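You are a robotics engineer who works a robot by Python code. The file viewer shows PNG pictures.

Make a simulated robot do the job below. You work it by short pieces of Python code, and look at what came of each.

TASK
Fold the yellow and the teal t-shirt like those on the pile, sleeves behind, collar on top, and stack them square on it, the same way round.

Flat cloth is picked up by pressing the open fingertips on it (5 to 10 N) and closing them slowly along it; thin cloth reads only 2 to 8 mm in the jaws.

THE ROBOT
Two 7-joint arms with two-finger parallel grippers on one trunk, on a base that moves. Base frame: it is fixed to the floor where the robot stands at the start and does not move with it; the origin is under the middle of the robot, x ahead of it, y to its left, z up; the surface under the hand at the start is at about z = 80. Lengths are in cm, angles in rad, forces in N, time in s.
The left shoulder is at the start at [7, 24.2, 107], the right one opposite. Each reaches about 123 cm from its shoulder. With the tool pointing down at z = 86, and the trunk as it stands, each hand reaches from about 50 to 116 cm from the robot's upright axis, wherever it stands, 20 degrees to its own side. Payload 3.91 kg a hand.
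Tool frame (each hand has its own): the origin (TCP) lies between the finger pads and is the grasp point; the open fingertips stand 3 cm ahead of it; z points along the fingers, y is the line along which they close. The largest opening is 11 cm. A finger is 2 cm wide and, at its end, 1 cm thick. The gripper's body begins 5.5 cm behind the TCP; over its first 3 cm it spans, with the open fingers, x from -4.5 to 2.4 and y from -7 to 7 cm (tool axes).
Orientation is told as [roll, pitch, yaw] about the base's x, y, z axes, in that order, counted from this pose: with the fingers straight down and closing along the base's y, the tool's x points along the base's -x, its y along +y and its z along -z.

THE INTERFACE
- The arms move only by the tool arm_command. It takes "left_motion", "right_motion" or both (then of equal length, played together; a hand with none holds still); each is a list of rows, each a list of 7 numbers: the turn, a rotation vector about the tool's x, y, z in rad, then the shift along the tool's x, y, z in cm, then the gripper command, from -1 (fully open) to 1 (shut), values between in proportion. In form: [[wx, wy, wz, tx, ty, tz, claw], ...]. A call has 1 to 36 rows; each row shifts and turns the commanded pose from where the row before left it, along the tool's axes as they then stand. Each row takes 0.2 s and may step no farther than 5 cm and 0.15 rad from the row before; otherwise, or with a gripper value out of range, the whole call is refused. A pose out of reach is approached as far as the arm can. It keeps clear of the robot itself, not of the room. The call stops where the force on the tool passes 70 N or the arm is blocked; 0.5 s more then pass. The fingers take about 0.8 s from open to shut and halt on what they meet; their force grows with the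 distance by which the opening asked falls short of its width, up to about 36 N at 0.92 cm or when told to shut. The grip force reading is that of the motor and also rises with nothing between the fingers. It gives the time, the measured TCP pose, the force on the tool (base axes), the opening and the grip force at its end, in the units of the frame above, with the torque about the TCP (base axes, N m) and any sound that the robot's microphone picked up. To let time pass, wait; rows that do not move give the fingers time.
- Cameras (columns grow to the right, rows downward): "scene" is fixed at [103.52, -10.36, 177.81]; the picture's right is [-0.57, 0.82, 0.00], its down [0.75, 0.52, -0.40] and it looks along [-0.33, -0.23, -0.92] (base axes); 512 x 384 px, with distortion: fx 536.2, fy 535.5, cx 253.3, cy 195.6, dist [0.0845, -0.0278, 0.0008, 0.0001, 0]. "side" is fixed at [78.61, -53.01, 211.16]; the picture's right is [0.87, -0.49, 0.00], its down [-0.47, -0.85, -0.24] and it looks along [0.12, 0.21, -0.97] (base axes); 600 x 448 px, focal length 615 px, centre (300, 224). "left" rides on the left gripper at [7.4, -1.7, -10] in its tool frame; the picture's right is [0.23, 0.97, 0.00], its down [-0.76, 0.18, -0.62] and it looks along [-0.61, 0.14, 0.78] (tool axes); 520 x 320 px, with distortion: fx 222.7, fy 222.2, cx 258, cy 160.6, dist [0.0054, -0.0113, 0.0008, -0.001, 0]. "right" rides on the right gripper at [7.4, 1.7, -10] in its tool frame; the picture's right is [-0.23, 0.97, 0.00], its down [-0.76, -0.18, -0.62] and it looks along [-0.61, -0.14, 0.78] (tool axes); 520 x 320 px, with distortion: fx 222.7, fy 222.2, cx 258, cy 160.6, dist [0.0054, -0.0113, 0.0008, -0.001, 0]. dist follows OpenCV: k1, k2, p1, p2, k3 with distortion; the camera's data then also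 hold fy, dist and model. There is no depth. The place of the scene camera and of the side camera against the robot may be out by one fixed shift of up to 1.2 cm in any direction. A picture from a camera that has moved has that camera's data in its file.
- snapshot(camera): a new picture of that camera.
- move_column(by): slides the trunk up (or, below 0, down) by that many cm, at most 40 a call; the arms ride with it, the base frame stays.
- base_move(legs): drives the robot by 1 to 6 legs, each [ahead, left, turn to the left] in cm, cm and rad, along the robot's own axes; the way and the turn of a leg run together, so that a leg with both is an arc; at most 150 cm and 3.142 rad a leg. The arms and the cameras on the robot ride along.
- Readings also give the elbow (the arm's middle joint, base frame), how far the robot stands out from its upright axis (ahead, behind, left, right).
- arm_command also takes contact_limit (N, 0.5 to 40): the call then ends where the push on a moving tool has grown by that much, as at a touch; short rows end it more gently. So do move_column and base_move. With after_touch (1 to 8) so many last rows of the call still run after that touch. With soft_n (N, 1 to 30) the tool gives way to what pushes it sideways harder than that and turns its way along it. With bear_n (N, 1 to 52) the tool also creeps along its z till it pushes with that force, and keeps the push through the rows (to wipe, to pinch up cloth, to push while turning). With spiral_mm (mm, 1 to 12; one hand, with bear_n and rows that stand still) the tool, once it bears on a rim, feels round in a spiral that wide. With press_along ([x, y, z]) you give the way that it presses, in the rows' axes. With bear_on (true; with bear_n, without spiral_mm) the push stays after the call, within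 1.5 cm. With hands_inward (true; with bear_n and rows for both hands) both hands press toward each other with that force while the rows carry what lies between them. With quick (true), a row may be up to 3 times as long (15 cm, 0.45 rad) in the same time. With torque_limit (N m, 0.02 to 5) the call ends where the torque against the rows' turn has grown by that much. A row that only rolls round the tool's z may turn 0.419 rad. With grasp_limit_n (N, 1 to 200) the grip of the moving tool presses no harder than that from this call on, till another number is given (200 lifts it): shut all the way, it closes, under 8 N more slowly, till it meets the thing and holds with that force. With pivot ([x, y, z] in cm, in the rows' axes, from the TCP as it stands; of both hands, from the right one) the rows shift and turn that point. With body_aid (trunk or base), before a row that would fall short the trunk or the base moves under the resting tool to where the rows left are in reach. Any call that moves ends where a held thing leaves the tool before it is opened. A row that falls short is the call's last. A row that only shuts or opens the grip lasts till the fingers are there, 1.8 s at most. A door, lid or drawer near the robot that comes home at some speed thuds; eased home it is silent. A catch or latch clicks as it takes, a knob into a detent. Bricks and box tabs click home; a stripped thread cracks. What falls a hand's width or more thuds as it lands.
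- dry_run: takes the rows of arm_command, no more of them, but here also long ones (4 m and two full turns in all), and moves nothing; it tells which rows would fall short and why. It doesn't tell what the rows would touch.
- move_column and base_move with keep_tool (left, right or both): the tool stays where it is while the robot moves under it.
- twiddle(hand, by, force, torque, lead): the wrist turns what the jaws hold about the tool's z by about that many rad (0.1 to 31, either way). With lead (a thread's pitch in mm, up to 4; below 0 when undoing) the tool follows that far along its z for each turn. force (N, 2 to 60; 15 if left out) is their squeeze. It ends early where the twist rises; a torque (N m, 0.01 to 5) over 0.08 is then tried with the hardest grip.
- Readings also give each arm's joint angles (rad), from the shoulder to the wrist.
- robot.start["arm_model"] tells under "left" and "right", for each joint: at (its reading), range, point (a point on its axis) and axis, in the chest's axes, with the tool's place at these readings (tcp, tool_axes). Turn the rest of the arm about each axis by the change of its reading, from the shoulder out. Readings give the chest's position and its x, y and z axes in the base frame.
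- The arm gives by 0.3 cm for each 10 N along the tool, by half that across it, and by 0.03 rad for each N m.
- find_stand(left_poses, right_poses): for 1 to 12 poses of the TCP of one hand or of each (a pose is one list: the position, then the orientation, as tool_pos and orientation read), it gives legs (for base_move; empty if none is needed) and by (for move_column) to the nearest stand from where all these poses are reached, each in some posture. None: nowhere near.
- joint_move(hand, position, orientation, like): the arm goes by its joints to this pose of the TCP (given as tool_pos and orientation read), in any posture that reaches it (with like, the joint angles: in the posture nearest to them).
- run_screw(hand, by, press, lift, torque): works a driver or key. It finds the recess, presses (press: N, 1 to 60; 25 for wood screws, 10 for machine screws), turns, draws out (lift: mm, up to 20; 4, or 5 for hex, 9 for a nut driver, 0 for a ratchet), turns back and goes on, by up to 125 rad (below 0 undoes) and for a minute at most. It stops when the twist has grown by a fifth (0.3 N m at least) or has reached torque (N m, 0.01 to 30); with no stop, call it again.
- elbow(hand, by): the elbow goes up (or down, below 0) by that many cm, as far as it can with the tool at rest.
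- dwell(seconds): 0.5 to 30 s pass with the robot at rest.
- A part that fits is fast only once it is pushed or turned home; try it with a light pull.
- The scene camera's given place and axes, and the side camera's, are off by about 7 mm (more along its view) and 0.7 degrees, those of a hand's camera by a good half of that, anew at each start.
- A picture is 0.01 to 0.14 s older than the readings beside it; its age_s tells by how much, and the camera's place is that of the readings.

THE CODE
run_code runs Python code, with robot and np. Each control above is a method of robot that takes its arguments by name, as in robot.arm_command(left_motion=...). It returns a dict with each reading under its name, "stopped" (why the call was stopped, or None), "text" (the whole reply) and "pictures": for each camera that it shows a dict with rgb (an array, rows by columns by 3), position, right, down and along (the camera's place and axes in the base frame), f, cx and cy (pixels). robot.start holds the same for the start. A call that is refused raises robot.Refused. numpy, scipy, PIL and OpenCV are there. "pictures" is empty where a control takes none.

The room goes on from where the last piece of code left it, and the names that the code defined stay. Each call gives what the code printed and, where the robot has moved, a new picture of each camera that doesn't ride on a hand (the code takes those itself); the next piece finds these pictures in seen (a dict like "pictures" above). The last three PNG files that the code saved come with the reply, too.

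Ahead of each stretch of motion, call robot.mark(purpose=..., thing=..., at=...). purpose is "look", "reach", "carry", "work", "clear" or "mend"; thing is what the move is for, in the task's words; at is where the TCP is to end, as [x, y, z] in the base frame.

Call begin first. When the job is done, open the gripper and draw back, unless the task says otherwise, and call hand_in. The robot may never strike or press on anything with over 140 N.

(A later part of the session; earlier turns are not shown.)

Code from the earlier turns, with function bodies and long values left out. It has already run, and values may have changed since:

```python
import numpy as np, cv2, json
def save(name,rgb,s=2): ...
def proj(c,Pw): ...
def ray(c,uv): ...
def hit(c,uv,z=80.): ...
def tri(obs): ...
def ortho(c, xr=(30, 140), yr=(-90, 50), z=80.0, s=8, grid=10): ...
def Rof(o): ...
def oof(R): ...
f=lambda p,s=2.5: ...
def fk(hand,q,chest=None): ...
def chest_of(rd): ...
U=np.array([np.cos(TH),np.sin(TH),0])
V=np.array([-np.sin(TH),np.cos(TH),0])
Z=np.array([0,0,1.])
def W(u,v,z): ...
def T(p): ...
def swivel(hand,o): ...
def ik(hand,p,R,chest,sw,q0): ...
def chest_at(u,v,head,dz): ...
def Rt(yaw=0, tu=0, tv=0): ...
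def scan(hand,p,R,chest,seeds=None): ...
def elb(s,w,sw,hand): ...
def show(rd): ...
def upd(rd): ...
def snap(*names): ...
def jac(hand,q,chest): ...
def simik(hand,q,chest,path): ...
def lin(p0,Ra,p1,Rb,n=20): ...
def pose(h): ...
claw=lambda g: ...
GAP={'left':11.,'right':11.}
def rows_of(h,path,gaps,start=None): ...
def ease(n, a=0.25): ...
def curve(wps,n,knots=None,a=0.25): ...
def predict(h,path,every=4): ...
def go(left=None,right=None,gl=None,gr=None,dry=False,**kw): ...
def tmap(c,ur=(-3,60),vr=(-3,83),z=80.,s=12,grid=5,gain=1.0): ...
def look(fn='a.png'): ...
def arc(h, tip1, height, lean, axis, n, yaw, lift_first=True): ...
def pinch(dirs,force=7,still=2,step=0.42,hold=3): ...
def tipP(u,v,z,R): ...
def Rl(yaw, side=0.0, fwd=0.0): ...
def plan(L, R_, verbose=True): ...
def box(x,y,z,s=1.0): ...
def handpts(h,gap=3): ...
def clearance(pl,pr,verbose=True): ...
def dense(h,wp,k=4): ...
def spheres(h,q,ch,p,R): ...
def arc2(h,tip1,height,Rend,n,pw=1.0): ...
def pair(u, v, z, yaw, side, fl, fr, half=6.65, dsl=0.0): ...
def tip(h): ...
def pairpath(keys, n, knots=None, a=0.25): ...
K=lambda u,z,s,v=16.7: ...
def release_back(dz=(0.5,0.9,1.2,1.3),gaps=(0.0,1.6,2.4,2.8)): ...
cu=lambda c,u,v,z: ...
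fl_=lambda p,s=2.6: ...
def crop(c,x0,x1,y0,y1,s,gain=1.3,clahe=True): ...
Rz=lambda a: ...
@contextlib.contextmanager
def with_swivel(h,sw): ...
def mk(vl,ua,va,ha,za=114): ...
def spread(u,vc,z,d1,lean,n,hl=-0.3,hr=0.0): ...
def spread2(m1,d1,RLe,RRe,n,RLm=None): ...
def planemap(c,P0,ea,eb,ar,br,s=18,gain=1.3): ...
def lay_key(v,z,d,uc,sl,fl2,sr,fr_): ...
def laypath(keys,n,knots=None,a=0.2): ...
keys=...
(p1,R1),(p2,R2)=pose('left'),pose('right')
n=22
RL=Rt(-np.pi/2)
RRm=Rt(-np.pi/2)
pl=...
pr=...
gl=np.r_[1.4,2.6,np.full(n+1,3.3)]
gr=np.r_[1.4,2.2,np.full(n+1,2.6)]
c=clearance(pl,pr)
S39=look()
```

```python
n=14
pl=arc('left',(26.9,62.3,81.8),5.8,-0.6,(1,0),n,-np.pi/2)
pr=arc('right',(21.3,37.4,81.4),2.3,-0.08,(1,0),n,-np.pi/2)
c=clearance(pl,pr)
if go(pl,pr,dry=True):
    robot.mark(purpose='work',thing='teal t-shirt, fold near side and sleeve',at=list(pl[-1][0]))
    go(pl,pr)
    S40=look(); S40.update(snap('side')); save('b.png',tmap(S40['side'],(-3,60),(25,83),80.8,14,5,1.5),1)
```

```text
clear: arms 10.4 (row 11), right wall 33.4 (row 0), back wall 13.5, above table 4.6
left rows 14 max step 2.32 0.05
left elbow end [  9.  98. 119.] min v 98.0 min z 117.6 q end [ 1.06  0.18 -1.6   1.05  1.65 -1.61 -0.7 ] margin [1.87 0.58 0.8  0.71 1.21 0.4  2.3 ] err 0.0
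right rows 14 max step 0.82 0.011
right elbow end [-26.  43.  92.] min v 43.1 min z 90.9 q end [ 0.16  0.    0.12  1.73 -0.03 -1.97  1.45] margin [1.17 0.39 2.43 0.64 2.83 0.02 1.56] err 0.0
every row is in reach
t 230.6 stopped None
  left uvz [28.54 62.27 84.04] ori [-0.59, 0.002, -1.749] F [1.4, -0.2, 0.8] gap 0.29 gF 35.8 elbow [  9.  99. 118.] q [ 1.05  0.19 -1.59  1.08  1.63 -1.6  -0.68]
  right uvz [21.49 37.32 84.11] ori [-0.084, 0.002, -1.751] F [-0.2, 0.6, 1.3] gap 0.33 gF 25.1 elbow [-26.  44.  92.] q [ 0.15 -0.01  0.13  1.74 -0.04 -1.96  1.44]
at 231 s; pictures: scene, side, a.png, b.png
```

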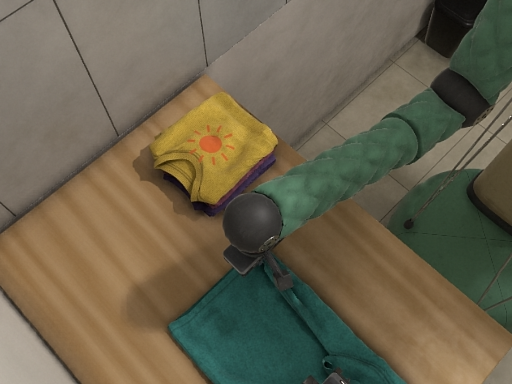

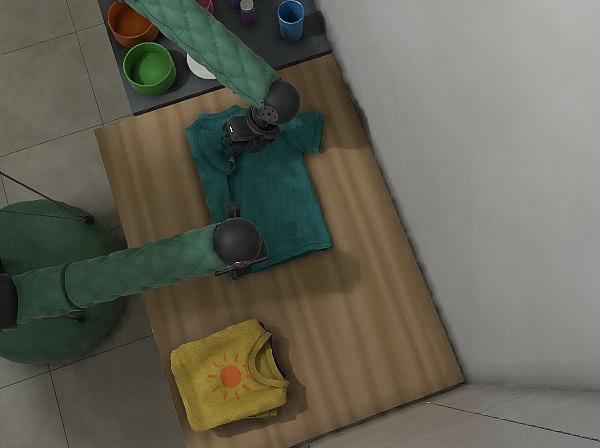

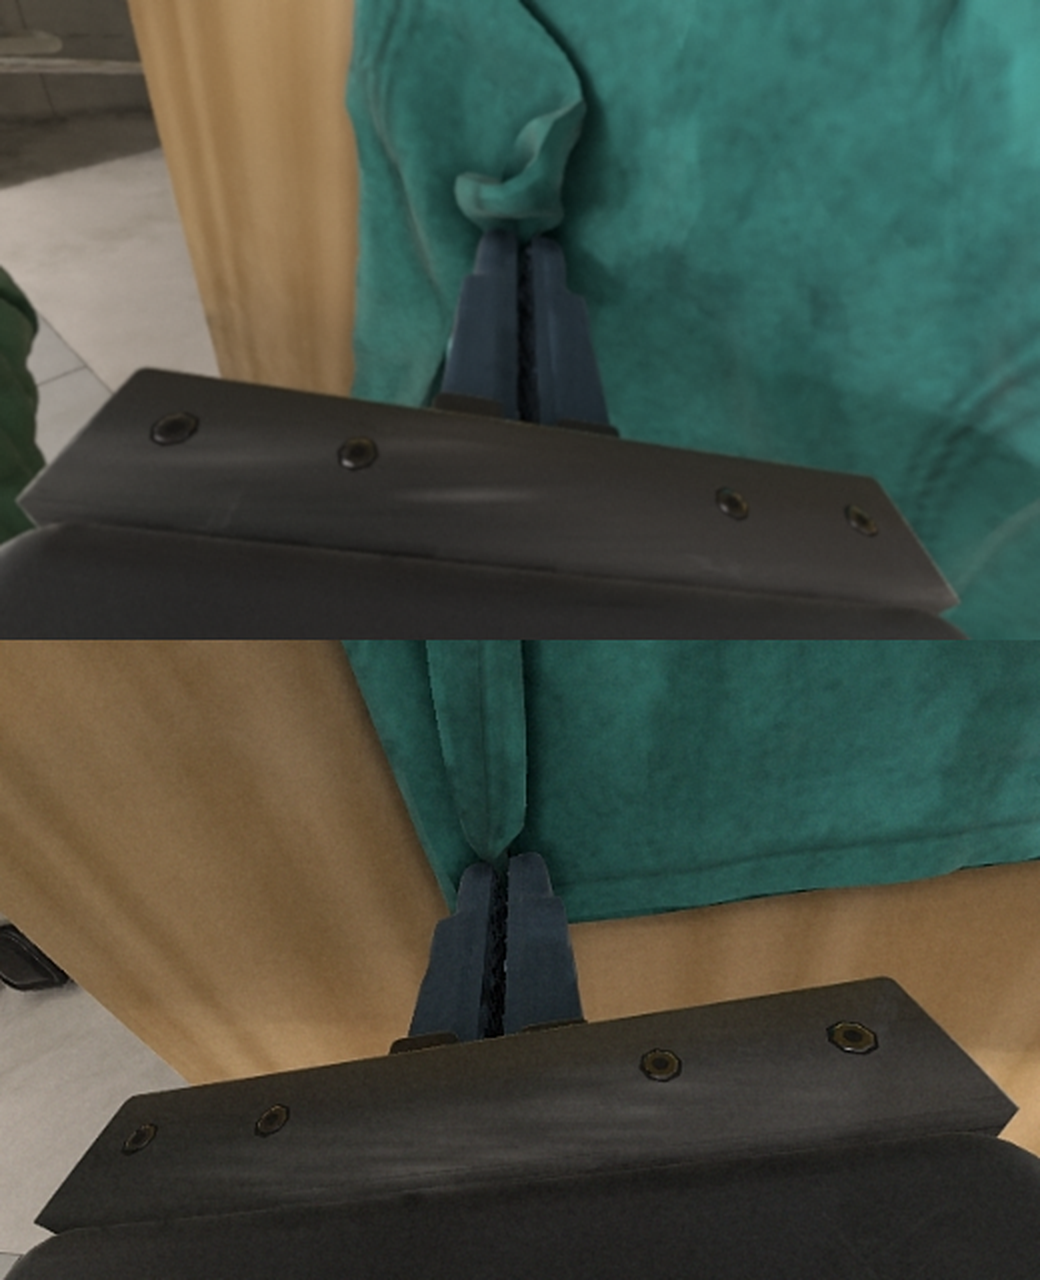

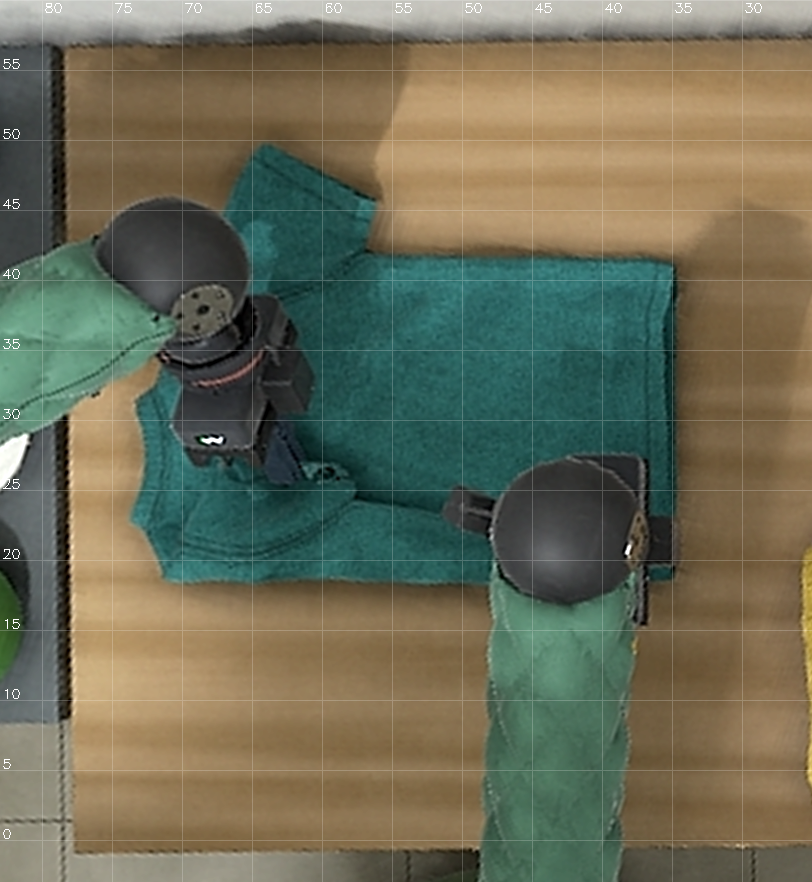

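```python
print(GAP)
for h in ['left','right']:
    print(h, T(pose(h)[0]), T(tip(h)))
look()
```

```text
{'left': 0.0, 'right': 0.0}
left [28.54367752 62.26615352 84.04      ] [-45.57153849 115.67842399  81.54718295]
right [21.48582945 37.31954491 84.11      ] [-46.65541379  90.12902846  81.12058376]
at 231 s; pictures: a.png
```

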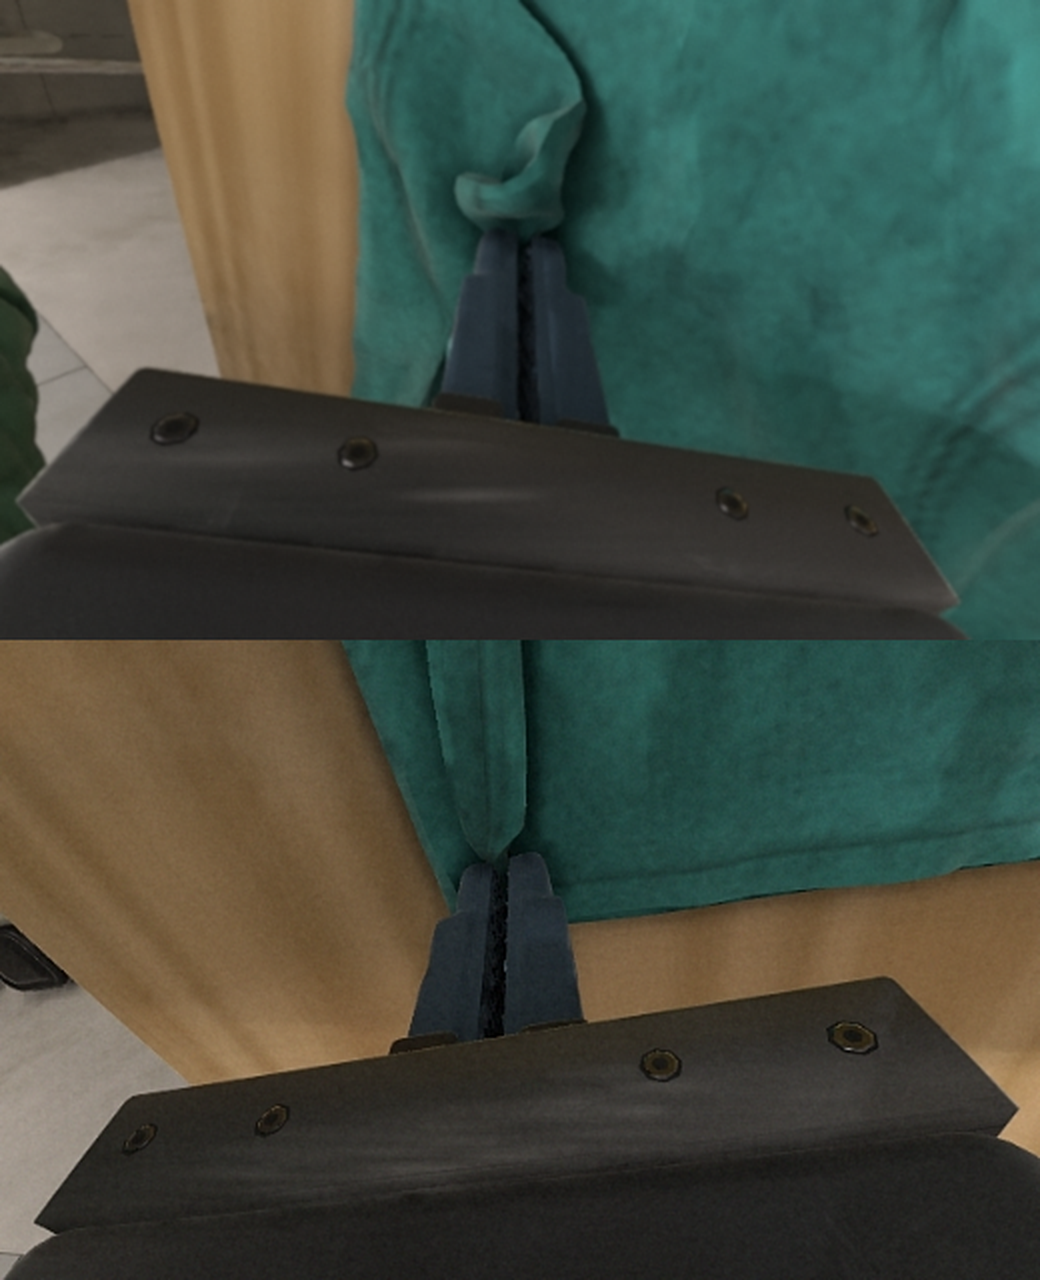

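```python
s=snap('side','scene')
save('b.png',tmap(s['side'],ur=(0,58),vr=(0,82),z=80.4,s=14))
save('c.png',tmap(s['scene'],ur=(0,58),vr=(0,82),z=80.4,s=14))
```

```text
at 231 s; pictures: none, as the robot has not moved
```

View b.png

```text
The path b.png is not an absolute path, it should start with `/`. Maybe you meant /b.png?
```

```python
import os
print(os.getcwd())
save('d.png',np.vstack([tmap(s['side'],ur=(8,58),vr=(0,82),z=80.4,s=13),tmap(s['scene'],ur=(8,58),vr=(0,82),z=80.4,s=13)]),1)
```

```text
/workdir/runs/start0
at 231 s; pictures: d.png
```

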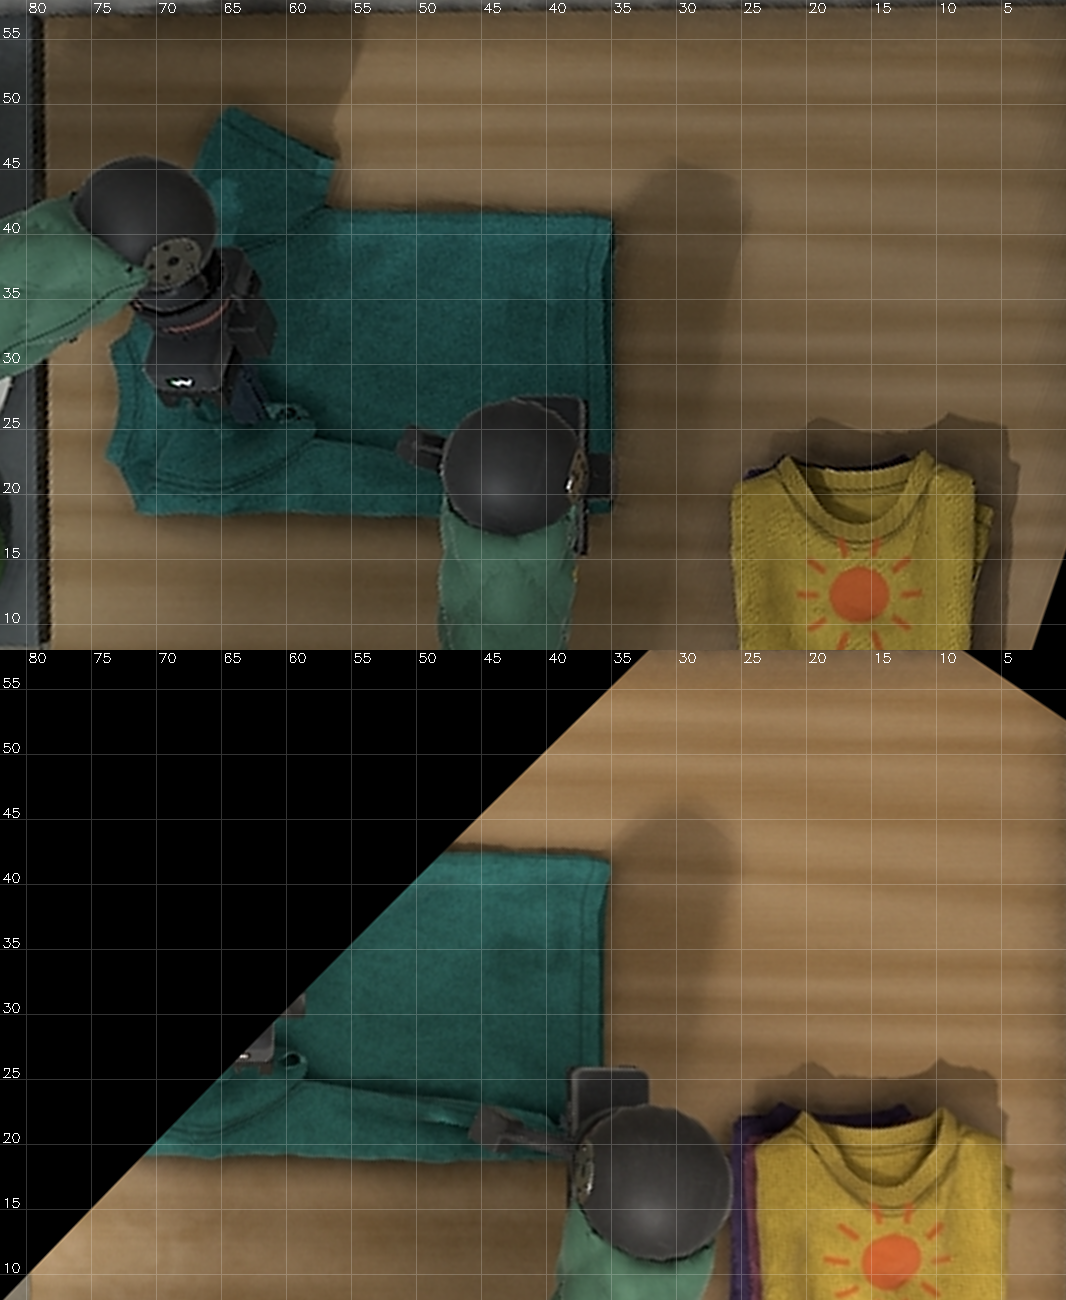

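```python
pL,RLc=pose('left'); pR,RRc=pose('right'); Rv=Rt(-np.pi/2)
pl=[(pL+z*Z,RLc) for z in (0.05,0.2,0.35,0.4)]; pr=[(pR+z*Z,RRc) for z in (0.05,0.1,0.15,0.2)]
bl=pl[-1][0]; br=pr[-1][0]
gL=W(46.0,61.8,88.5); gR=W(40.0,37.1,88.5)
tl=tip('left')
pl+=curve([(bl,RLc),(bl+4.2*U,RLc),(bl+7*U+2.0*Z,Rt(-np.pi/2,-0.5)),(W(41.5,62,88.6),Rt(-np.pi/2,-0.22)),(gL,Rv)],18,knots=[0,5,8.5,14,19],a=0.2)
pr+=curve([(br,RRc),(br+4.0*U,RRc),(br+7*U+2.0*Z,RRc),(W(34.5,37.2,88.6),Rt(-np.pi/2,-0.03)),(gR,Rv)],18,knots=[0,5,8.5,14,19],a=0.2)
gl=np.r_[1.2,2.0,2.6,2.6,np.full(8,2.6),np.full(10,3.3)]; gr=np.r_[1.2,2.0,2.55,2.55,np.full(18,2.55)]
ok=go(pl,pr,gl,gr,dry=True); clearance(pl,pr);
for p,R in pl: print(T(p+3*R[:,2]).round(1),end=' ')
```

```text
left rows 22 max step 1.53 0.063
left elbow end [ 12.  96. 125.] min v 95.1 min z 118.4 q end [ 1.19  0.13 -1.64  0.95  1.32 -1.26 -0.7 ] margin [1.78 0.52 0.93 0.88 1.22 0.38 2.22] err 0.0
right rows 22 max step 1.52 0.012
right elbow end [-9. 42. 99.] min v 42.5 min z 92.0 q end [ 0.48  0.01  0.11  1.36 -0.04 -1.84  1.46] margin [1.3  0.4  2.44 0.78 2.82 0.04 1.54] err 0.0
every row is in reach
clear: arms 10.2 (row 21), right wall 33.1 (row 21), back wall 4.5, above table 4.8
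[26.9 62.3 81.6] [26.9 62.3 81.7] [26.9 62.3 81.9] [26.9 62.3 81.9] [27.1 62.3 81.9] [27.7 62.3 81.9] [28.7 62.3 81.9] [29.7 62.3 81.9] [30.7 62.3 81.9] [31.8 62.3 82.1] [32.8 62.3 82.9] [33.9 62.3 83.7] [35.2 62.2 84.2] [36.7 62.2 84.8] [38.3 62.1 85.3] [39.9 62.  85.6] [41.3 62.  85.7] [42.6 61.9 85.6] [43.9 61.9 85.6] [45.  61.8 85.6] [45.7 61.8 85.5] [46.  61.8 85.5]
at 231 s; pictures: scene, side
```

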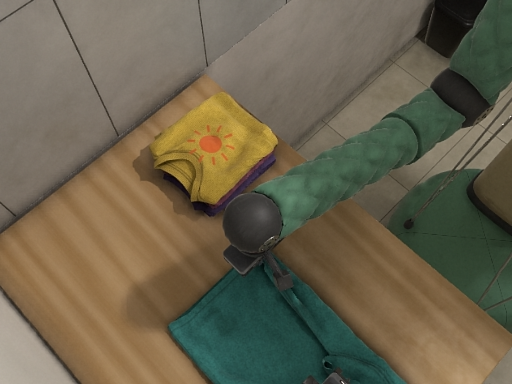

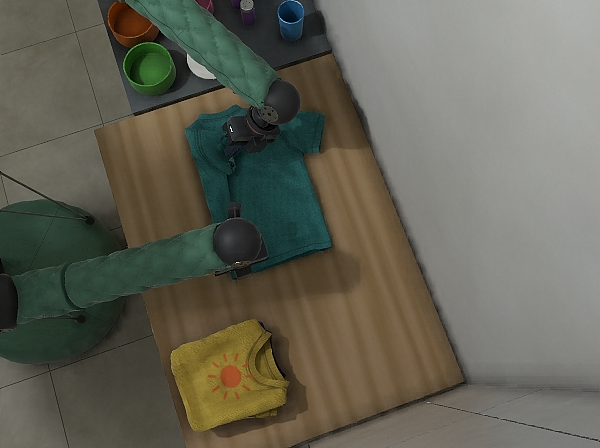

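```python
s=snap('left','right','side')
for h in ['left','right']:
    print(h, T(pose(h)[0]).round(2), tip(h).round(2), 'cam', T(np.array(s[h]['position'])).round(2), 'expected', T(pose(h)[0]+pose(h)[1]@np.array([7.4,-1.7 if h=='left' else 1.7,-10])).round(2))
print(len(pl),len(pr),len(gl),len(gr),GAP)
```

```text
left [28.54 62.27 84.04] [26.87 62.27 81.55] cam [32.75 69.59 93.31] expected [32.68 69.66 93.31]
right [21.49 37.32 84.11] [21.23 37.33 81.12] cam [24.02 44.66 93.92] expected [24.02 44.7  93.95]
22 22 22 22 {'left': 0.0, 'right': 0.0}
at 231 s; pictures: none, as the robot has not moved
```

```python
robot.mark(purpose='reach',thing='teal t-shirt, far sleeve and far hem corner',at=list(map(float,gL)))
rd=go(pl,pr,gl,gr)
s=look()
s2=snap('side','scene')
save('d.png',np.vstack([tmap(s2['side'],ur=(8,58),vr=(20,82),z=80.4,s=15),tmap(s2['scene'],ur=(8,58),vr=(20,82),z=80.4,s=15)]),1)
```

```text
t 235.8 stopped None
  left uvz [46.16 61.74 88.35] ori [-0.009, -0.002, -1.757] F [0.1, -0.1, 0.1] gap 3.3 gF 0.1 elbow [ 12.  96. 124.] q [ 1.19  0.13 -1.64  0.96  1.32 -1.26 -0.7 ]
  right uvz [40.06 37.09 88.45] ori [-0.007, 0.002, -1.751] F [-0.1, 0.2, 0.0] gap 2.53 gF 0.1 elbow [-10.  42.  98.] q [ 0.47  0.02  0.11  1.38 -0.04 -1.84  1.46]
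at 236 s; pictures: scene, side, a.png, d.png
```

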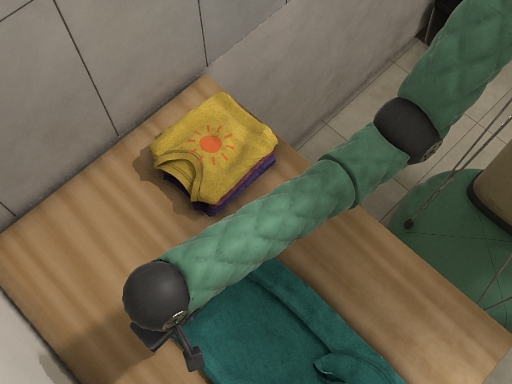

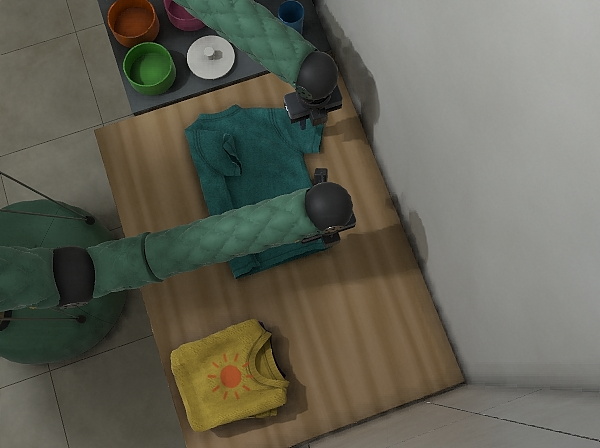

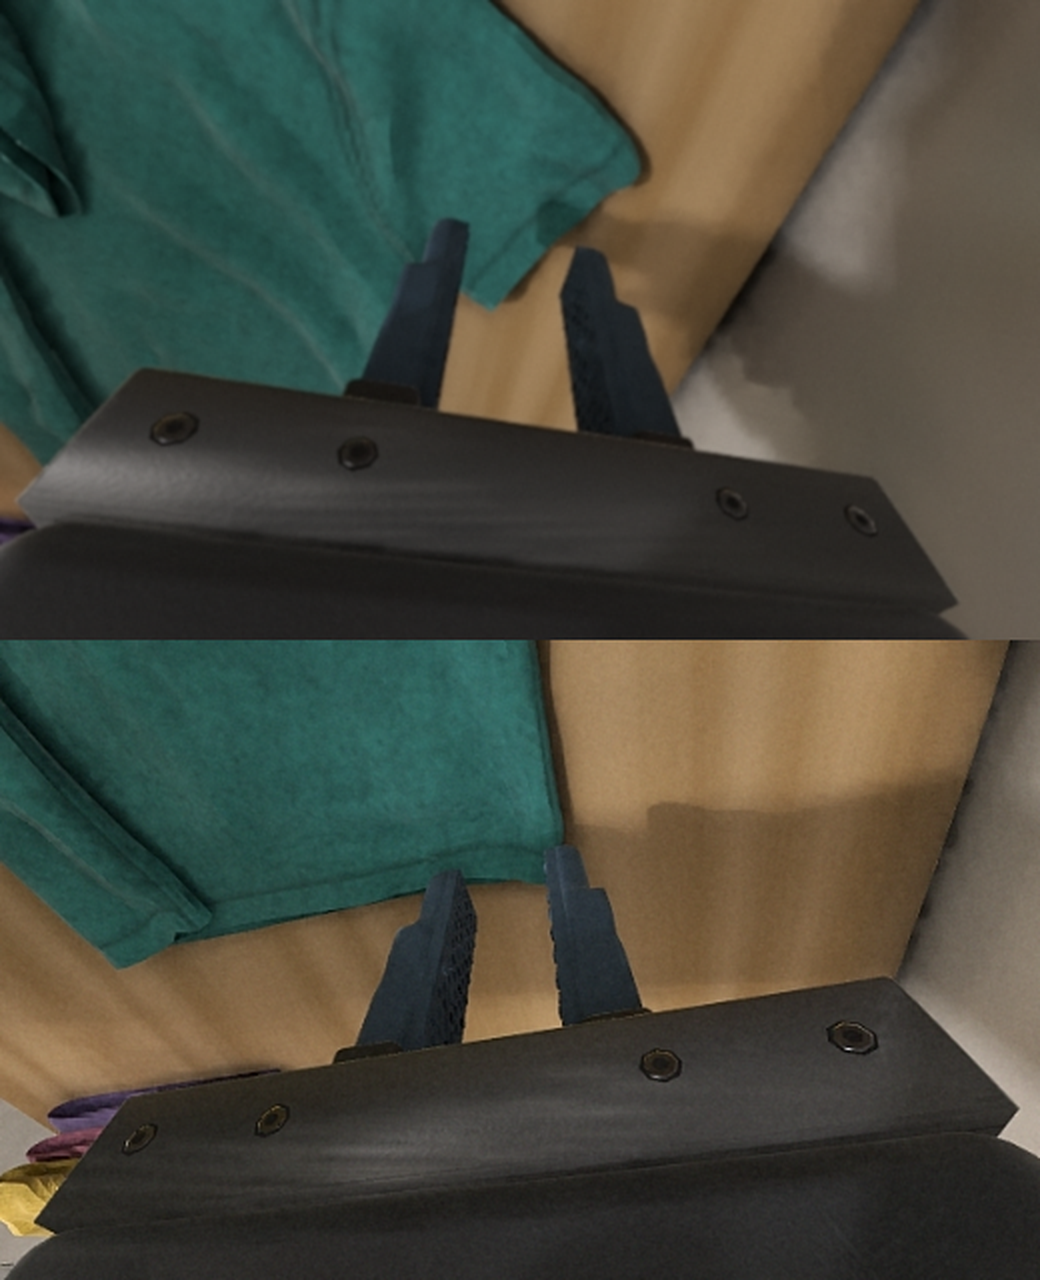

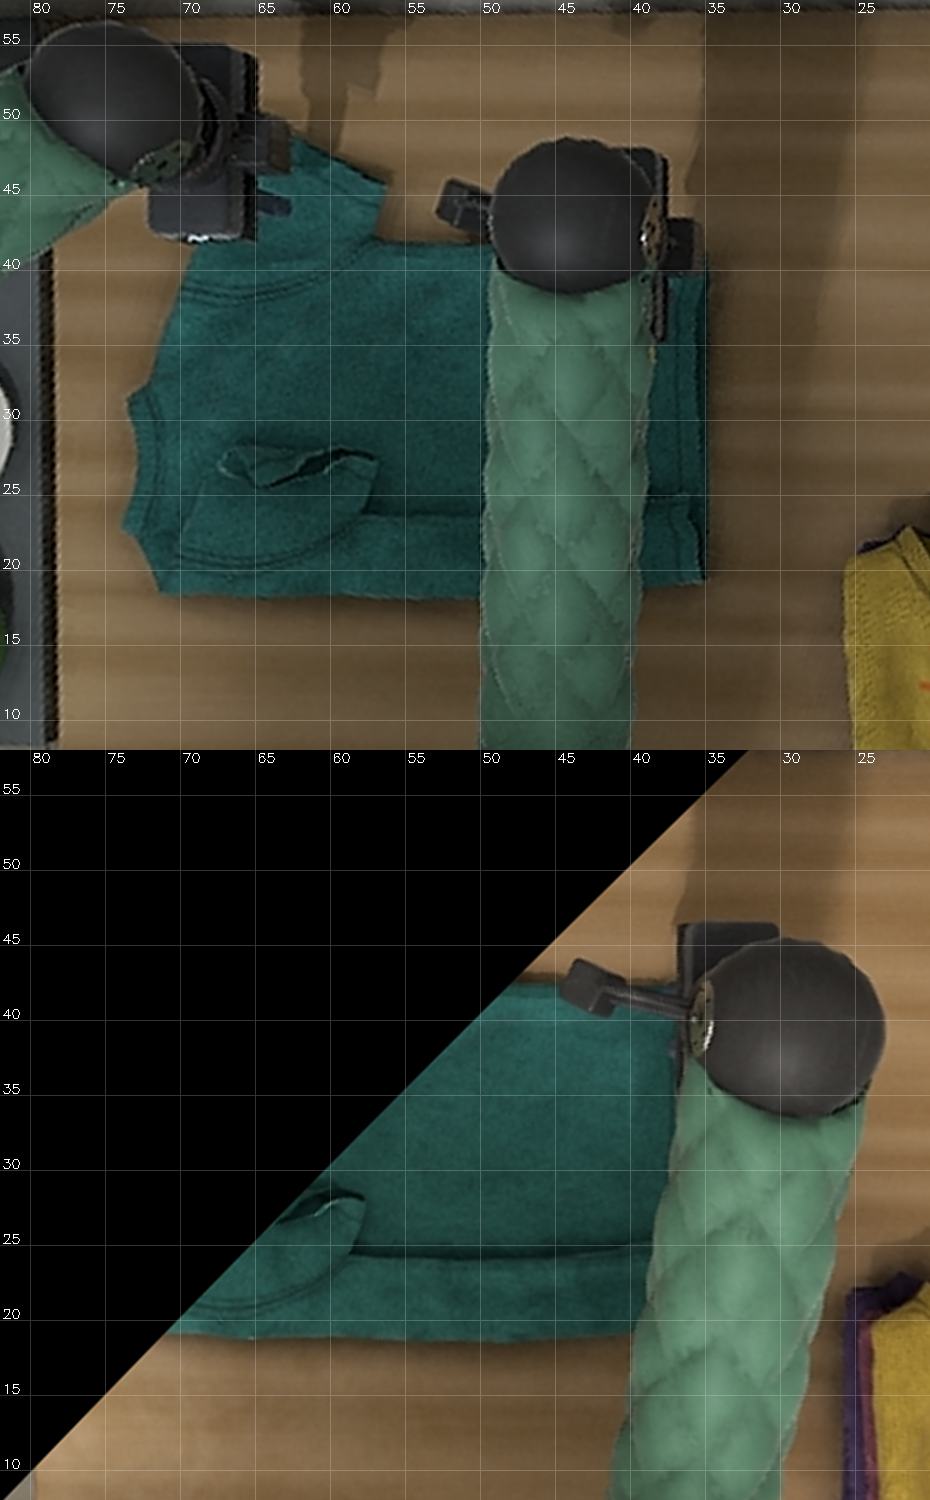

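```python
def mark_fingers(im,ur,vr,s,u,v,gap,along='u'):
    for sg in(-1,1):
        if along=='u': a=(u+sg*gap/2,v-1); b=(u+sg*(gap/2+1),v+1)
        else: a=(u-1,v+sg*gap/2); b=(u+1,v+sg*(gap/2+1))
        cv2.rectangle(im,(int((vr[1]-a[1])*s),int((ur[1]-a[0])*s)),(int((vr[1]-b[1])*s),int((ur[1]-b[0])*s)),(255,60,60),1)
    return im
A=mark_fingers(tmap(s['left'],ur=(18,54),vr=(50,76),z=80.4,s=22,grid=2,gain=1.2),(18,54),(50,76),22,46.0,61.8,3.3)
B=mark_fingers(tmap(s['right'],ur=(18,54),vr=(30,50),z=80.4,s=22,grid=2,gain=1.2),(18,54),(30,50),22,40.0,37.1,2.55)
save('b.png',np.hstack([A,B]),1)
save('c.png',np.hstack([tmap(s2['side'],ur=(16,36),vr=(52,76),z=80.8,s=26,grid=0,gain=1.8),tmap(s2['scene'],ur=(16,36),vr=(52,76),z=80.8,s=26,grid=0,gain=1.4)]),1)
```

```text
at 236 s; pictures: b.png, c.png
```

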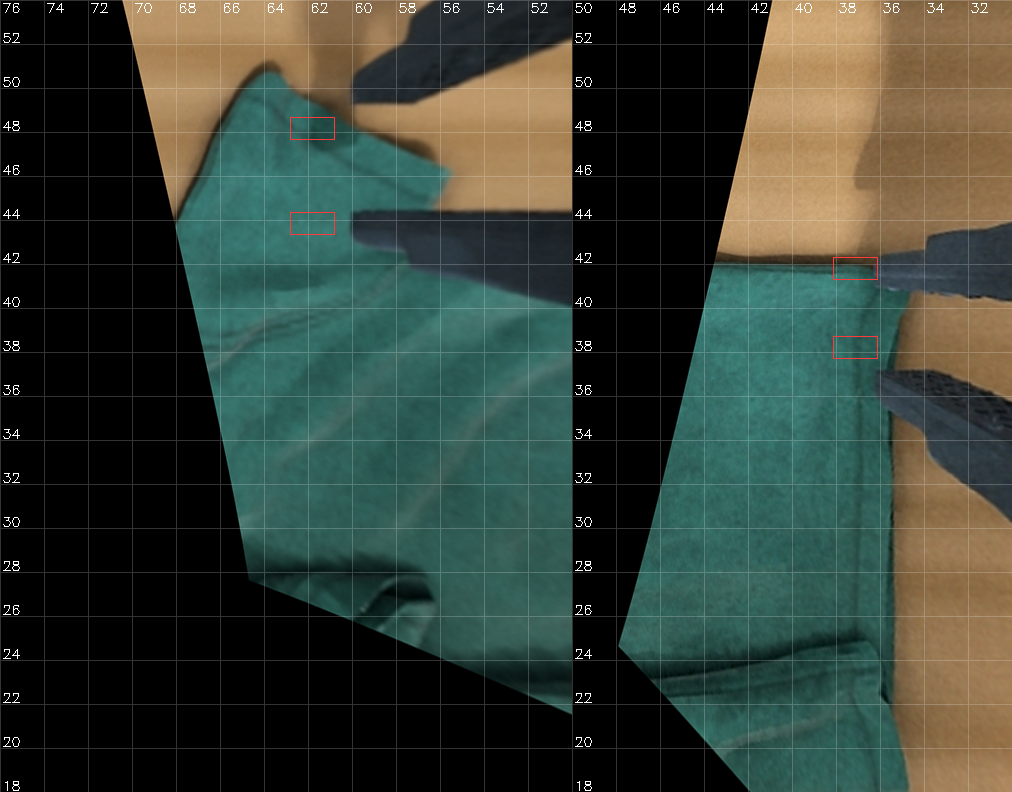

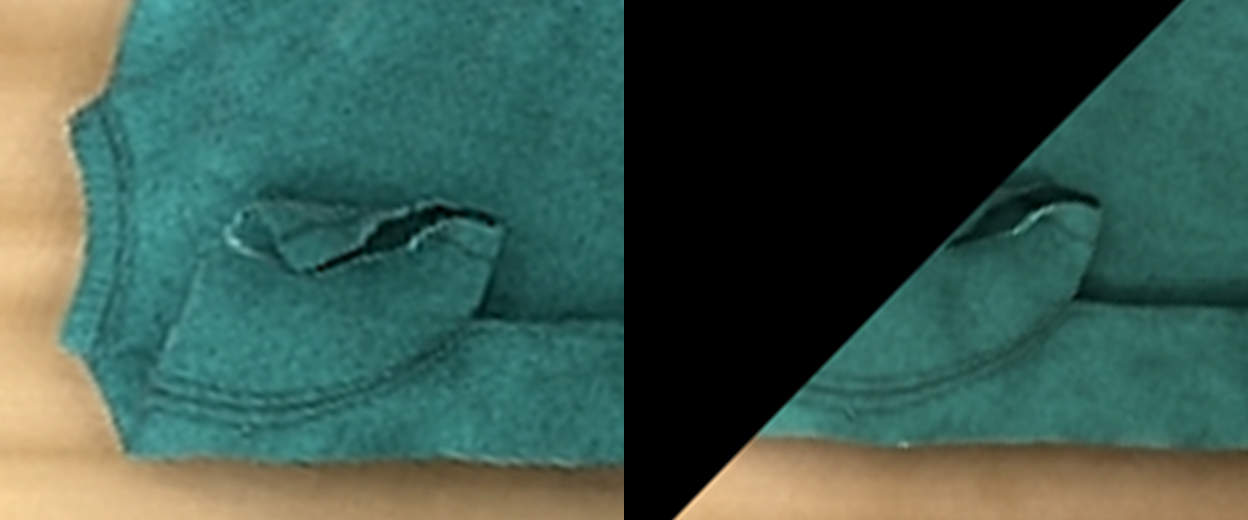

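```python
Y=-np.pi/2
p0,R0_=pose('left')
w=[(p0,R0_),tipP(33,63.0,86.0,Rt(Y,-0.15)),tipP(23.6,64,84.6,Rt(Y,-0.3)),tipP(21.9,64,82.6,Rt(Y,-0.3)),tipP(23.2,64,81.95,Rt(Y,-0.3)),tipP(31.6,64,81.8,Rt(Y,-0.3)),tipP(37,63.4,83.6,Rt(Y,-0.17)),tipP(44.8,62.4,83.4,Rt(Y,-0.02)),tipP(46.8,62.3,81.9,Rv),tipP(46.8,62.3,80.6,Rv)]
pl=curve(w,36,knots=[0,6.0,11,14,16,23,26.5,31,34,36.5],a=0.1)
pr0=pose('right')
pr=[pr0]*26+curve([pr0,tipP(40.2,37.1,82.2,Rv),tipP(40.2,37.1,80.6,Rv)],10,a=0.3)
ok=go(pl,pr,3.3,2.55,dry=True); clearance(pl,pr);
for p,R in pl: print(T(p+3*R[:,2]).round(1),end=' ')
```

```text
left rows 36 max step 2.37 0.041
left elbow end [ 12.  93. 122.] min v 93.3 min z 120.4 q end [ 1.15  0.09 -1.65  0.85  1.32 -1.21 -0.76] margin [1.78 0.49 0.89 0.81 1.4  0.6  2.24] err 0.0
right rows 36 max step 0.62 0.001
right elbow end [-10.  42.  98.] min v 42.2 min z 98.1 q end [ 0.46  0.02  0.11  1.29 -0.04 -1.76  1.46] margin [1.61 0.42 2.46 1.14 2.83 0.15 1.54] err 0.0
every row is in reach
clear: arms 10.3 (row 0), right wall 33.1 (row 7), back wall 3.7, above table 7.9
[45.6 61.8 85.4] [44.  61.9 85.6] [41.8 62.1 85.8] [39.4 62.4 85.9] [37.  62.6 86. ] [34.7 62.8 86. ] [32.5 63.1 86. ] [30.1 63.3 85.9] [27.8 63.6 85.6] [25.6 63.9 85.2] [24.  64.  84.8] [23.  64.  84.2] [22.3 64.  83.4] [21.9 64.  82.7] [22.3 64.  82.2] [23.3 64.  81.9] [24.2 64.  81.9] [25.4 64.  81.9] [26.7 64.  81.8] [28.2 64.  81.8] [29.6 64.  81.8] [31.1 64.  81.8] [32.6 64.  82. ] [34.3 63.8 82.7] [36.  63.5 83.5] [37.8 63.3 83.6] [39.9 63.  83.6] [42.1 62.7 83.5] [43.9 62.5 83.4] [45.1 62.4 83.3] [46.1 62.3 82.8] [46.7 62.3 82.2] [46.8 62.3 81.6] [46.8 62.3 81.1] [46.8 62.3 80.7] [46.8 62.3 80.6]
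at 236 s; pictures: scene, side
```

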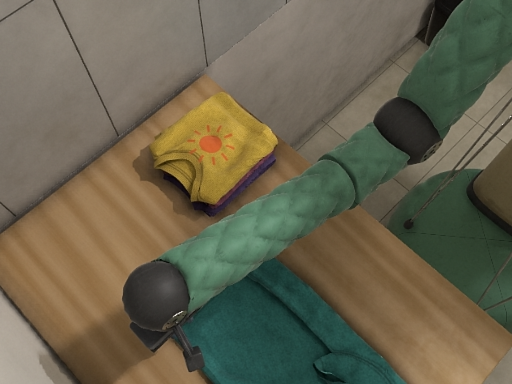

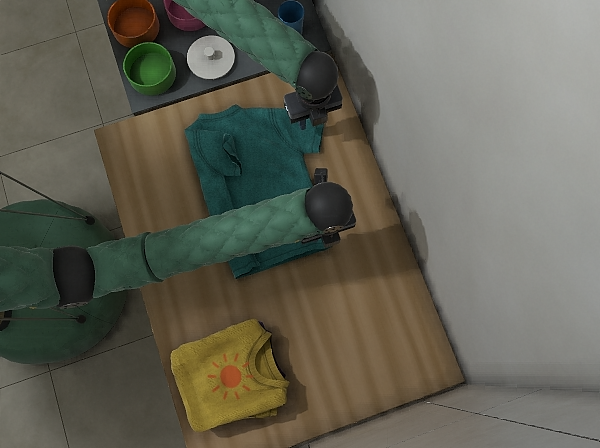

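```python
pl=curve(w[:7],28,knots=[0,6.0,11,14,16,23,26.5],a=0.12)
robot.mark(purpose='mend',thing='curled cuff of the teal t-shirt',at=list(map(float,pl[-1][0])))
rd=go(pl,None,3.3)
s=look()
s2=snap('side','scene')
save('c.png',np.hstack([tmap(s2['side'],ur=(14,40),vr=(50,76),z=80.8,s=22,grid=2,gain=1.6),tmap(s2['scene'],ur=(14,40),vr=(50,76),z=80.8,s=22,grid=2,gain=1.3)]),1)
```

```text
t 241.9 stopped None
  left uvz [37.4  63.37 86.6 ] ori [-0.164, 0.005, -1.749] F [0.4, -0.1, 0.5] gap 3.3 gF 0.1 elbow [ 11. 101. 123.] q [ 1.15  0.23 -1.65  1.16  1.38 -1.35 -0.61]
  right uvz [40.02 37.09 88.43] ori [-0.007, 0.002, -1.752] F [-0.1, 0.0, -0.1] gap 2.53 gF 0.0 elbow [-10.  42.  98.] q [ 0.47  0.02  0.11  1.38 -0.04 -1.84  1.46]
at 242 s; pictures: scene, side, a.png, c.png
```

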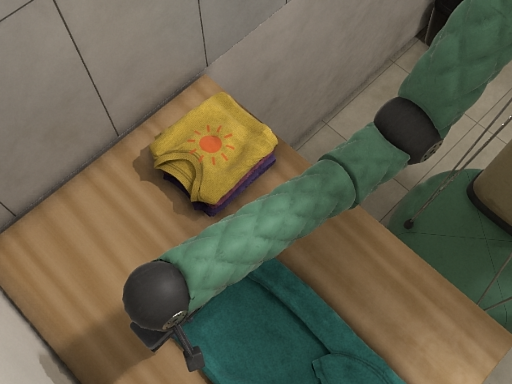

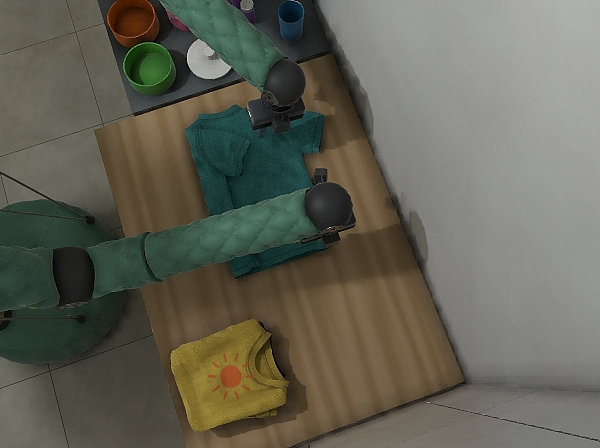

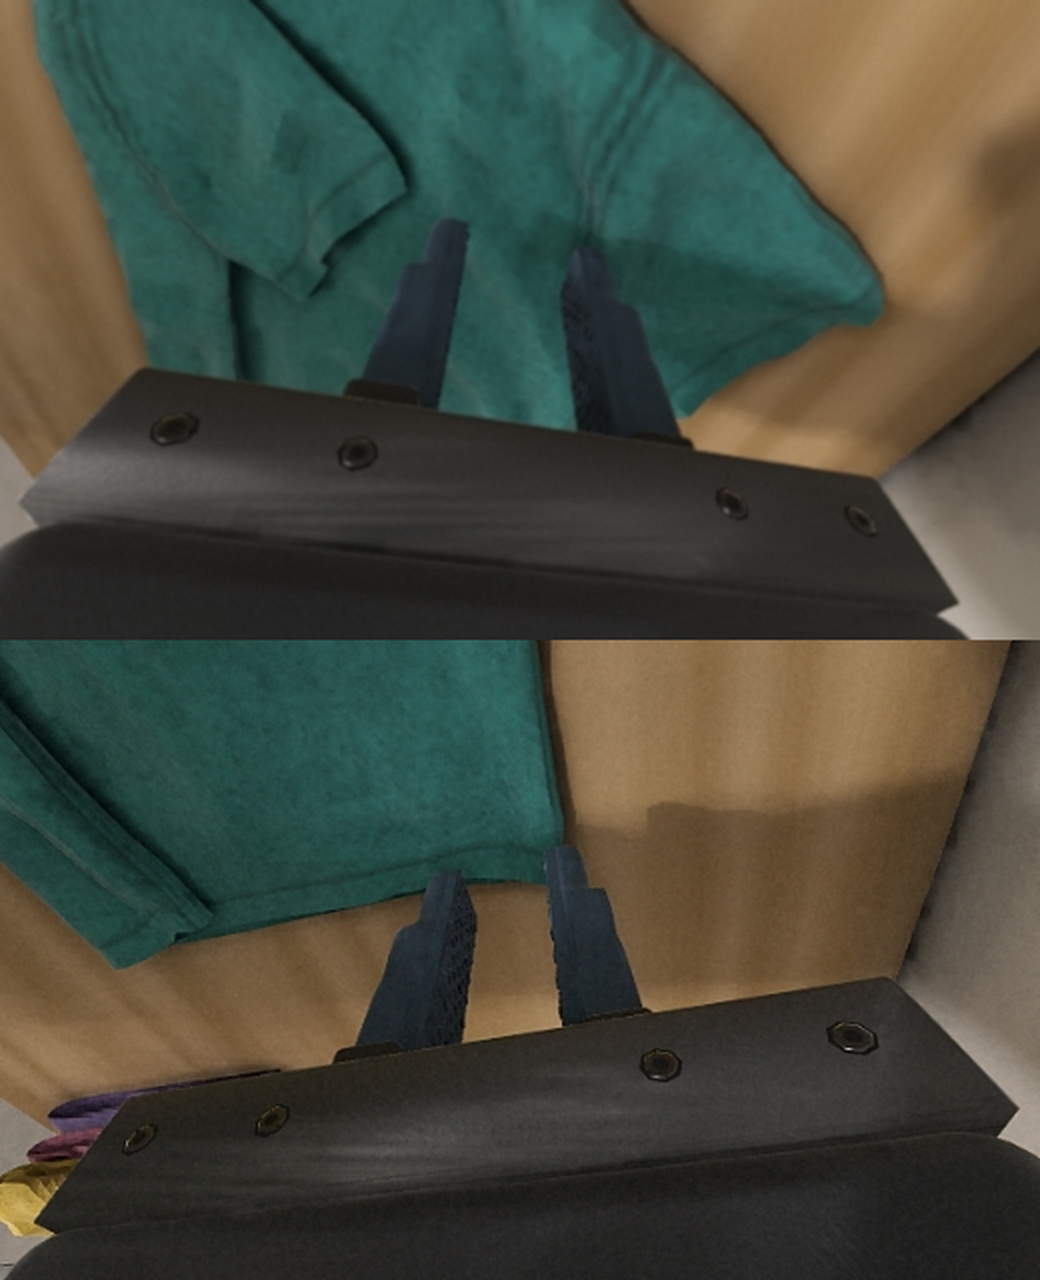

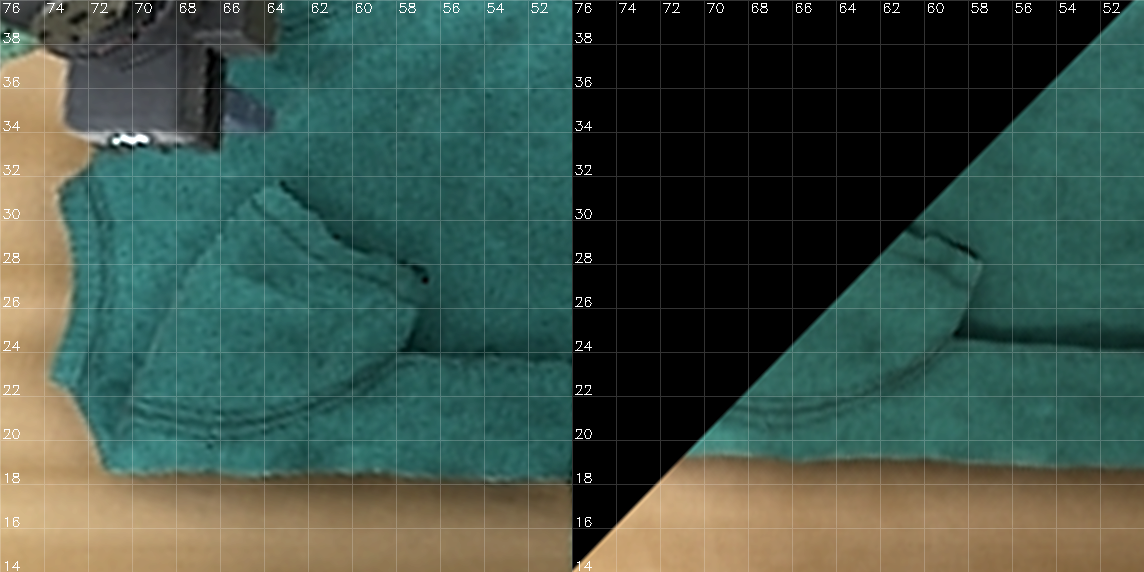

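```python
pl=curve([pose('left'),tipP(44.6,62.5,83.3,Rt(Y,-0.02)),tipP(46.6,62.3,81.8,Rv),tipP(46.6,62.3,80.5,Rv)],12,a=0.25)
pr=curve([pose('right'),tipP(40.15,37.1,82.2,Rv),tipP(40.15,37.1,80.5,Rv)],12,a=0.3)
robot.mark(purpose='reach',thing='teal t-shirt, far sleeve and far hem corner',at=list(map(float,pl[-1][0])))
rd=go(pl,pr,3.3,2.55)
s=look()
```

```text
t 244.8 stopped None
  left uvz [46.65 62.32 83.46] ori [-0.002, 0.002, -1.749] F [-0.3, -0.3, 0.6] gap 3.3 gF 0.1 elbow [ 11.  94. 122.] q [ 1.14  0.09 -1.64  0.85  1.3  -1.2  -0.75]
  right uvz [40.15 37.02 83.44] ori [0.003, 0.003, -1.752] F [0.1, 0.1, 0.3] gap 2.53 gF 0.1 elbow [-10.  43.  98.] q [ 0.46  0.01  0.12  1.3  -0.04 -1.74  1.46]
at 245 s; pictures: scene, side, a.png
```

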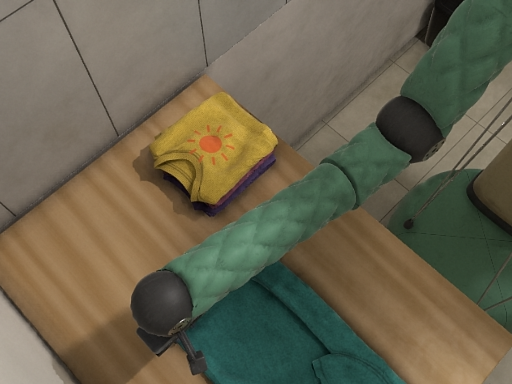

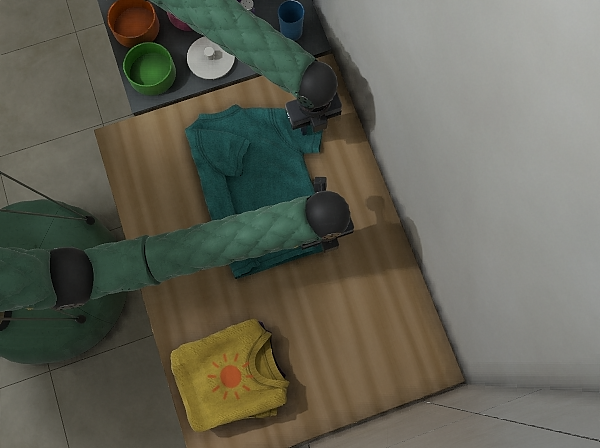

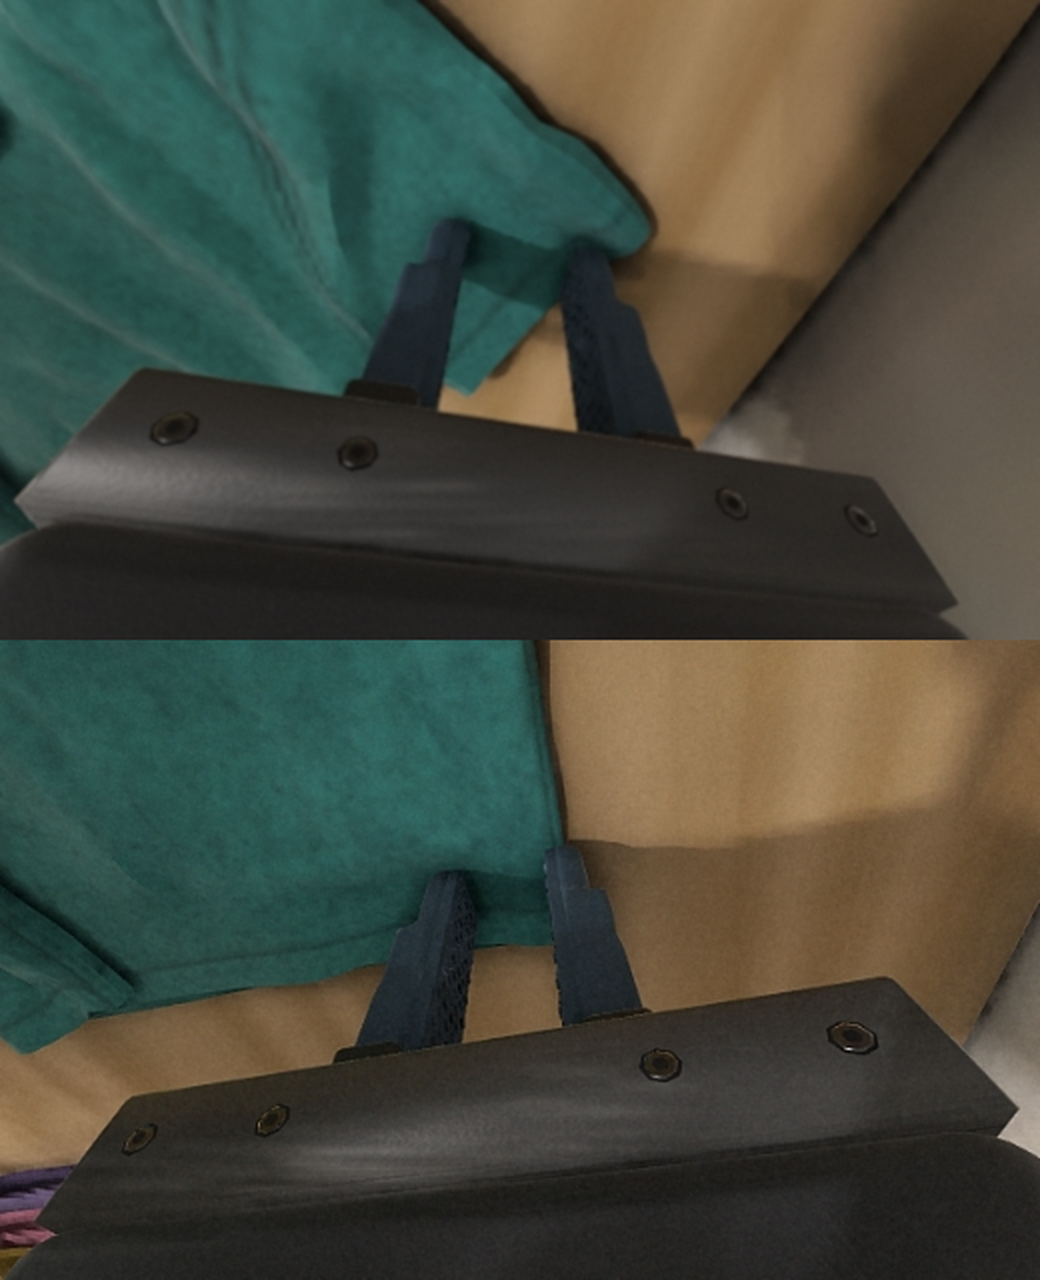

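```python
robot.mark(purpose='work',thing='teal t-shirt, pinch far side',at=list(map(float,pose('left')[0]-1.45*U)))
rd=pinch({'left':-1.45*U,'right':-1.1*U})
s=look()
print(tip('left'),tip('right'))
```

```text
t 252.1 stopped None
  left uvz [45.22 62.18 83.21] ori [0.002, -0.002, -1.752] F [1.0, -0.1, 6.9] gap 0.2 gF 36.0 elbow [ 11.  95. 122.] q [ 1.13  0.11 -1.64  0.9   1.28 -1.2  -0.72]
  right uvz [39.12 37.09 83.27] ori [0.01, 0.002, -1.752] F [2.1, -0.2, 7.6] gap 0.29 gF 17.8 elbow [-12.  43.  98.] q [ 0.44  0.01  0.12  1.32 -0.04 -1.74  1.46]
[45.22448921 62.17404089 80.210012  ] [39.15129044 37.09911873 80.270156  ]
at 252 s; pictures: scene, side, a.png
```

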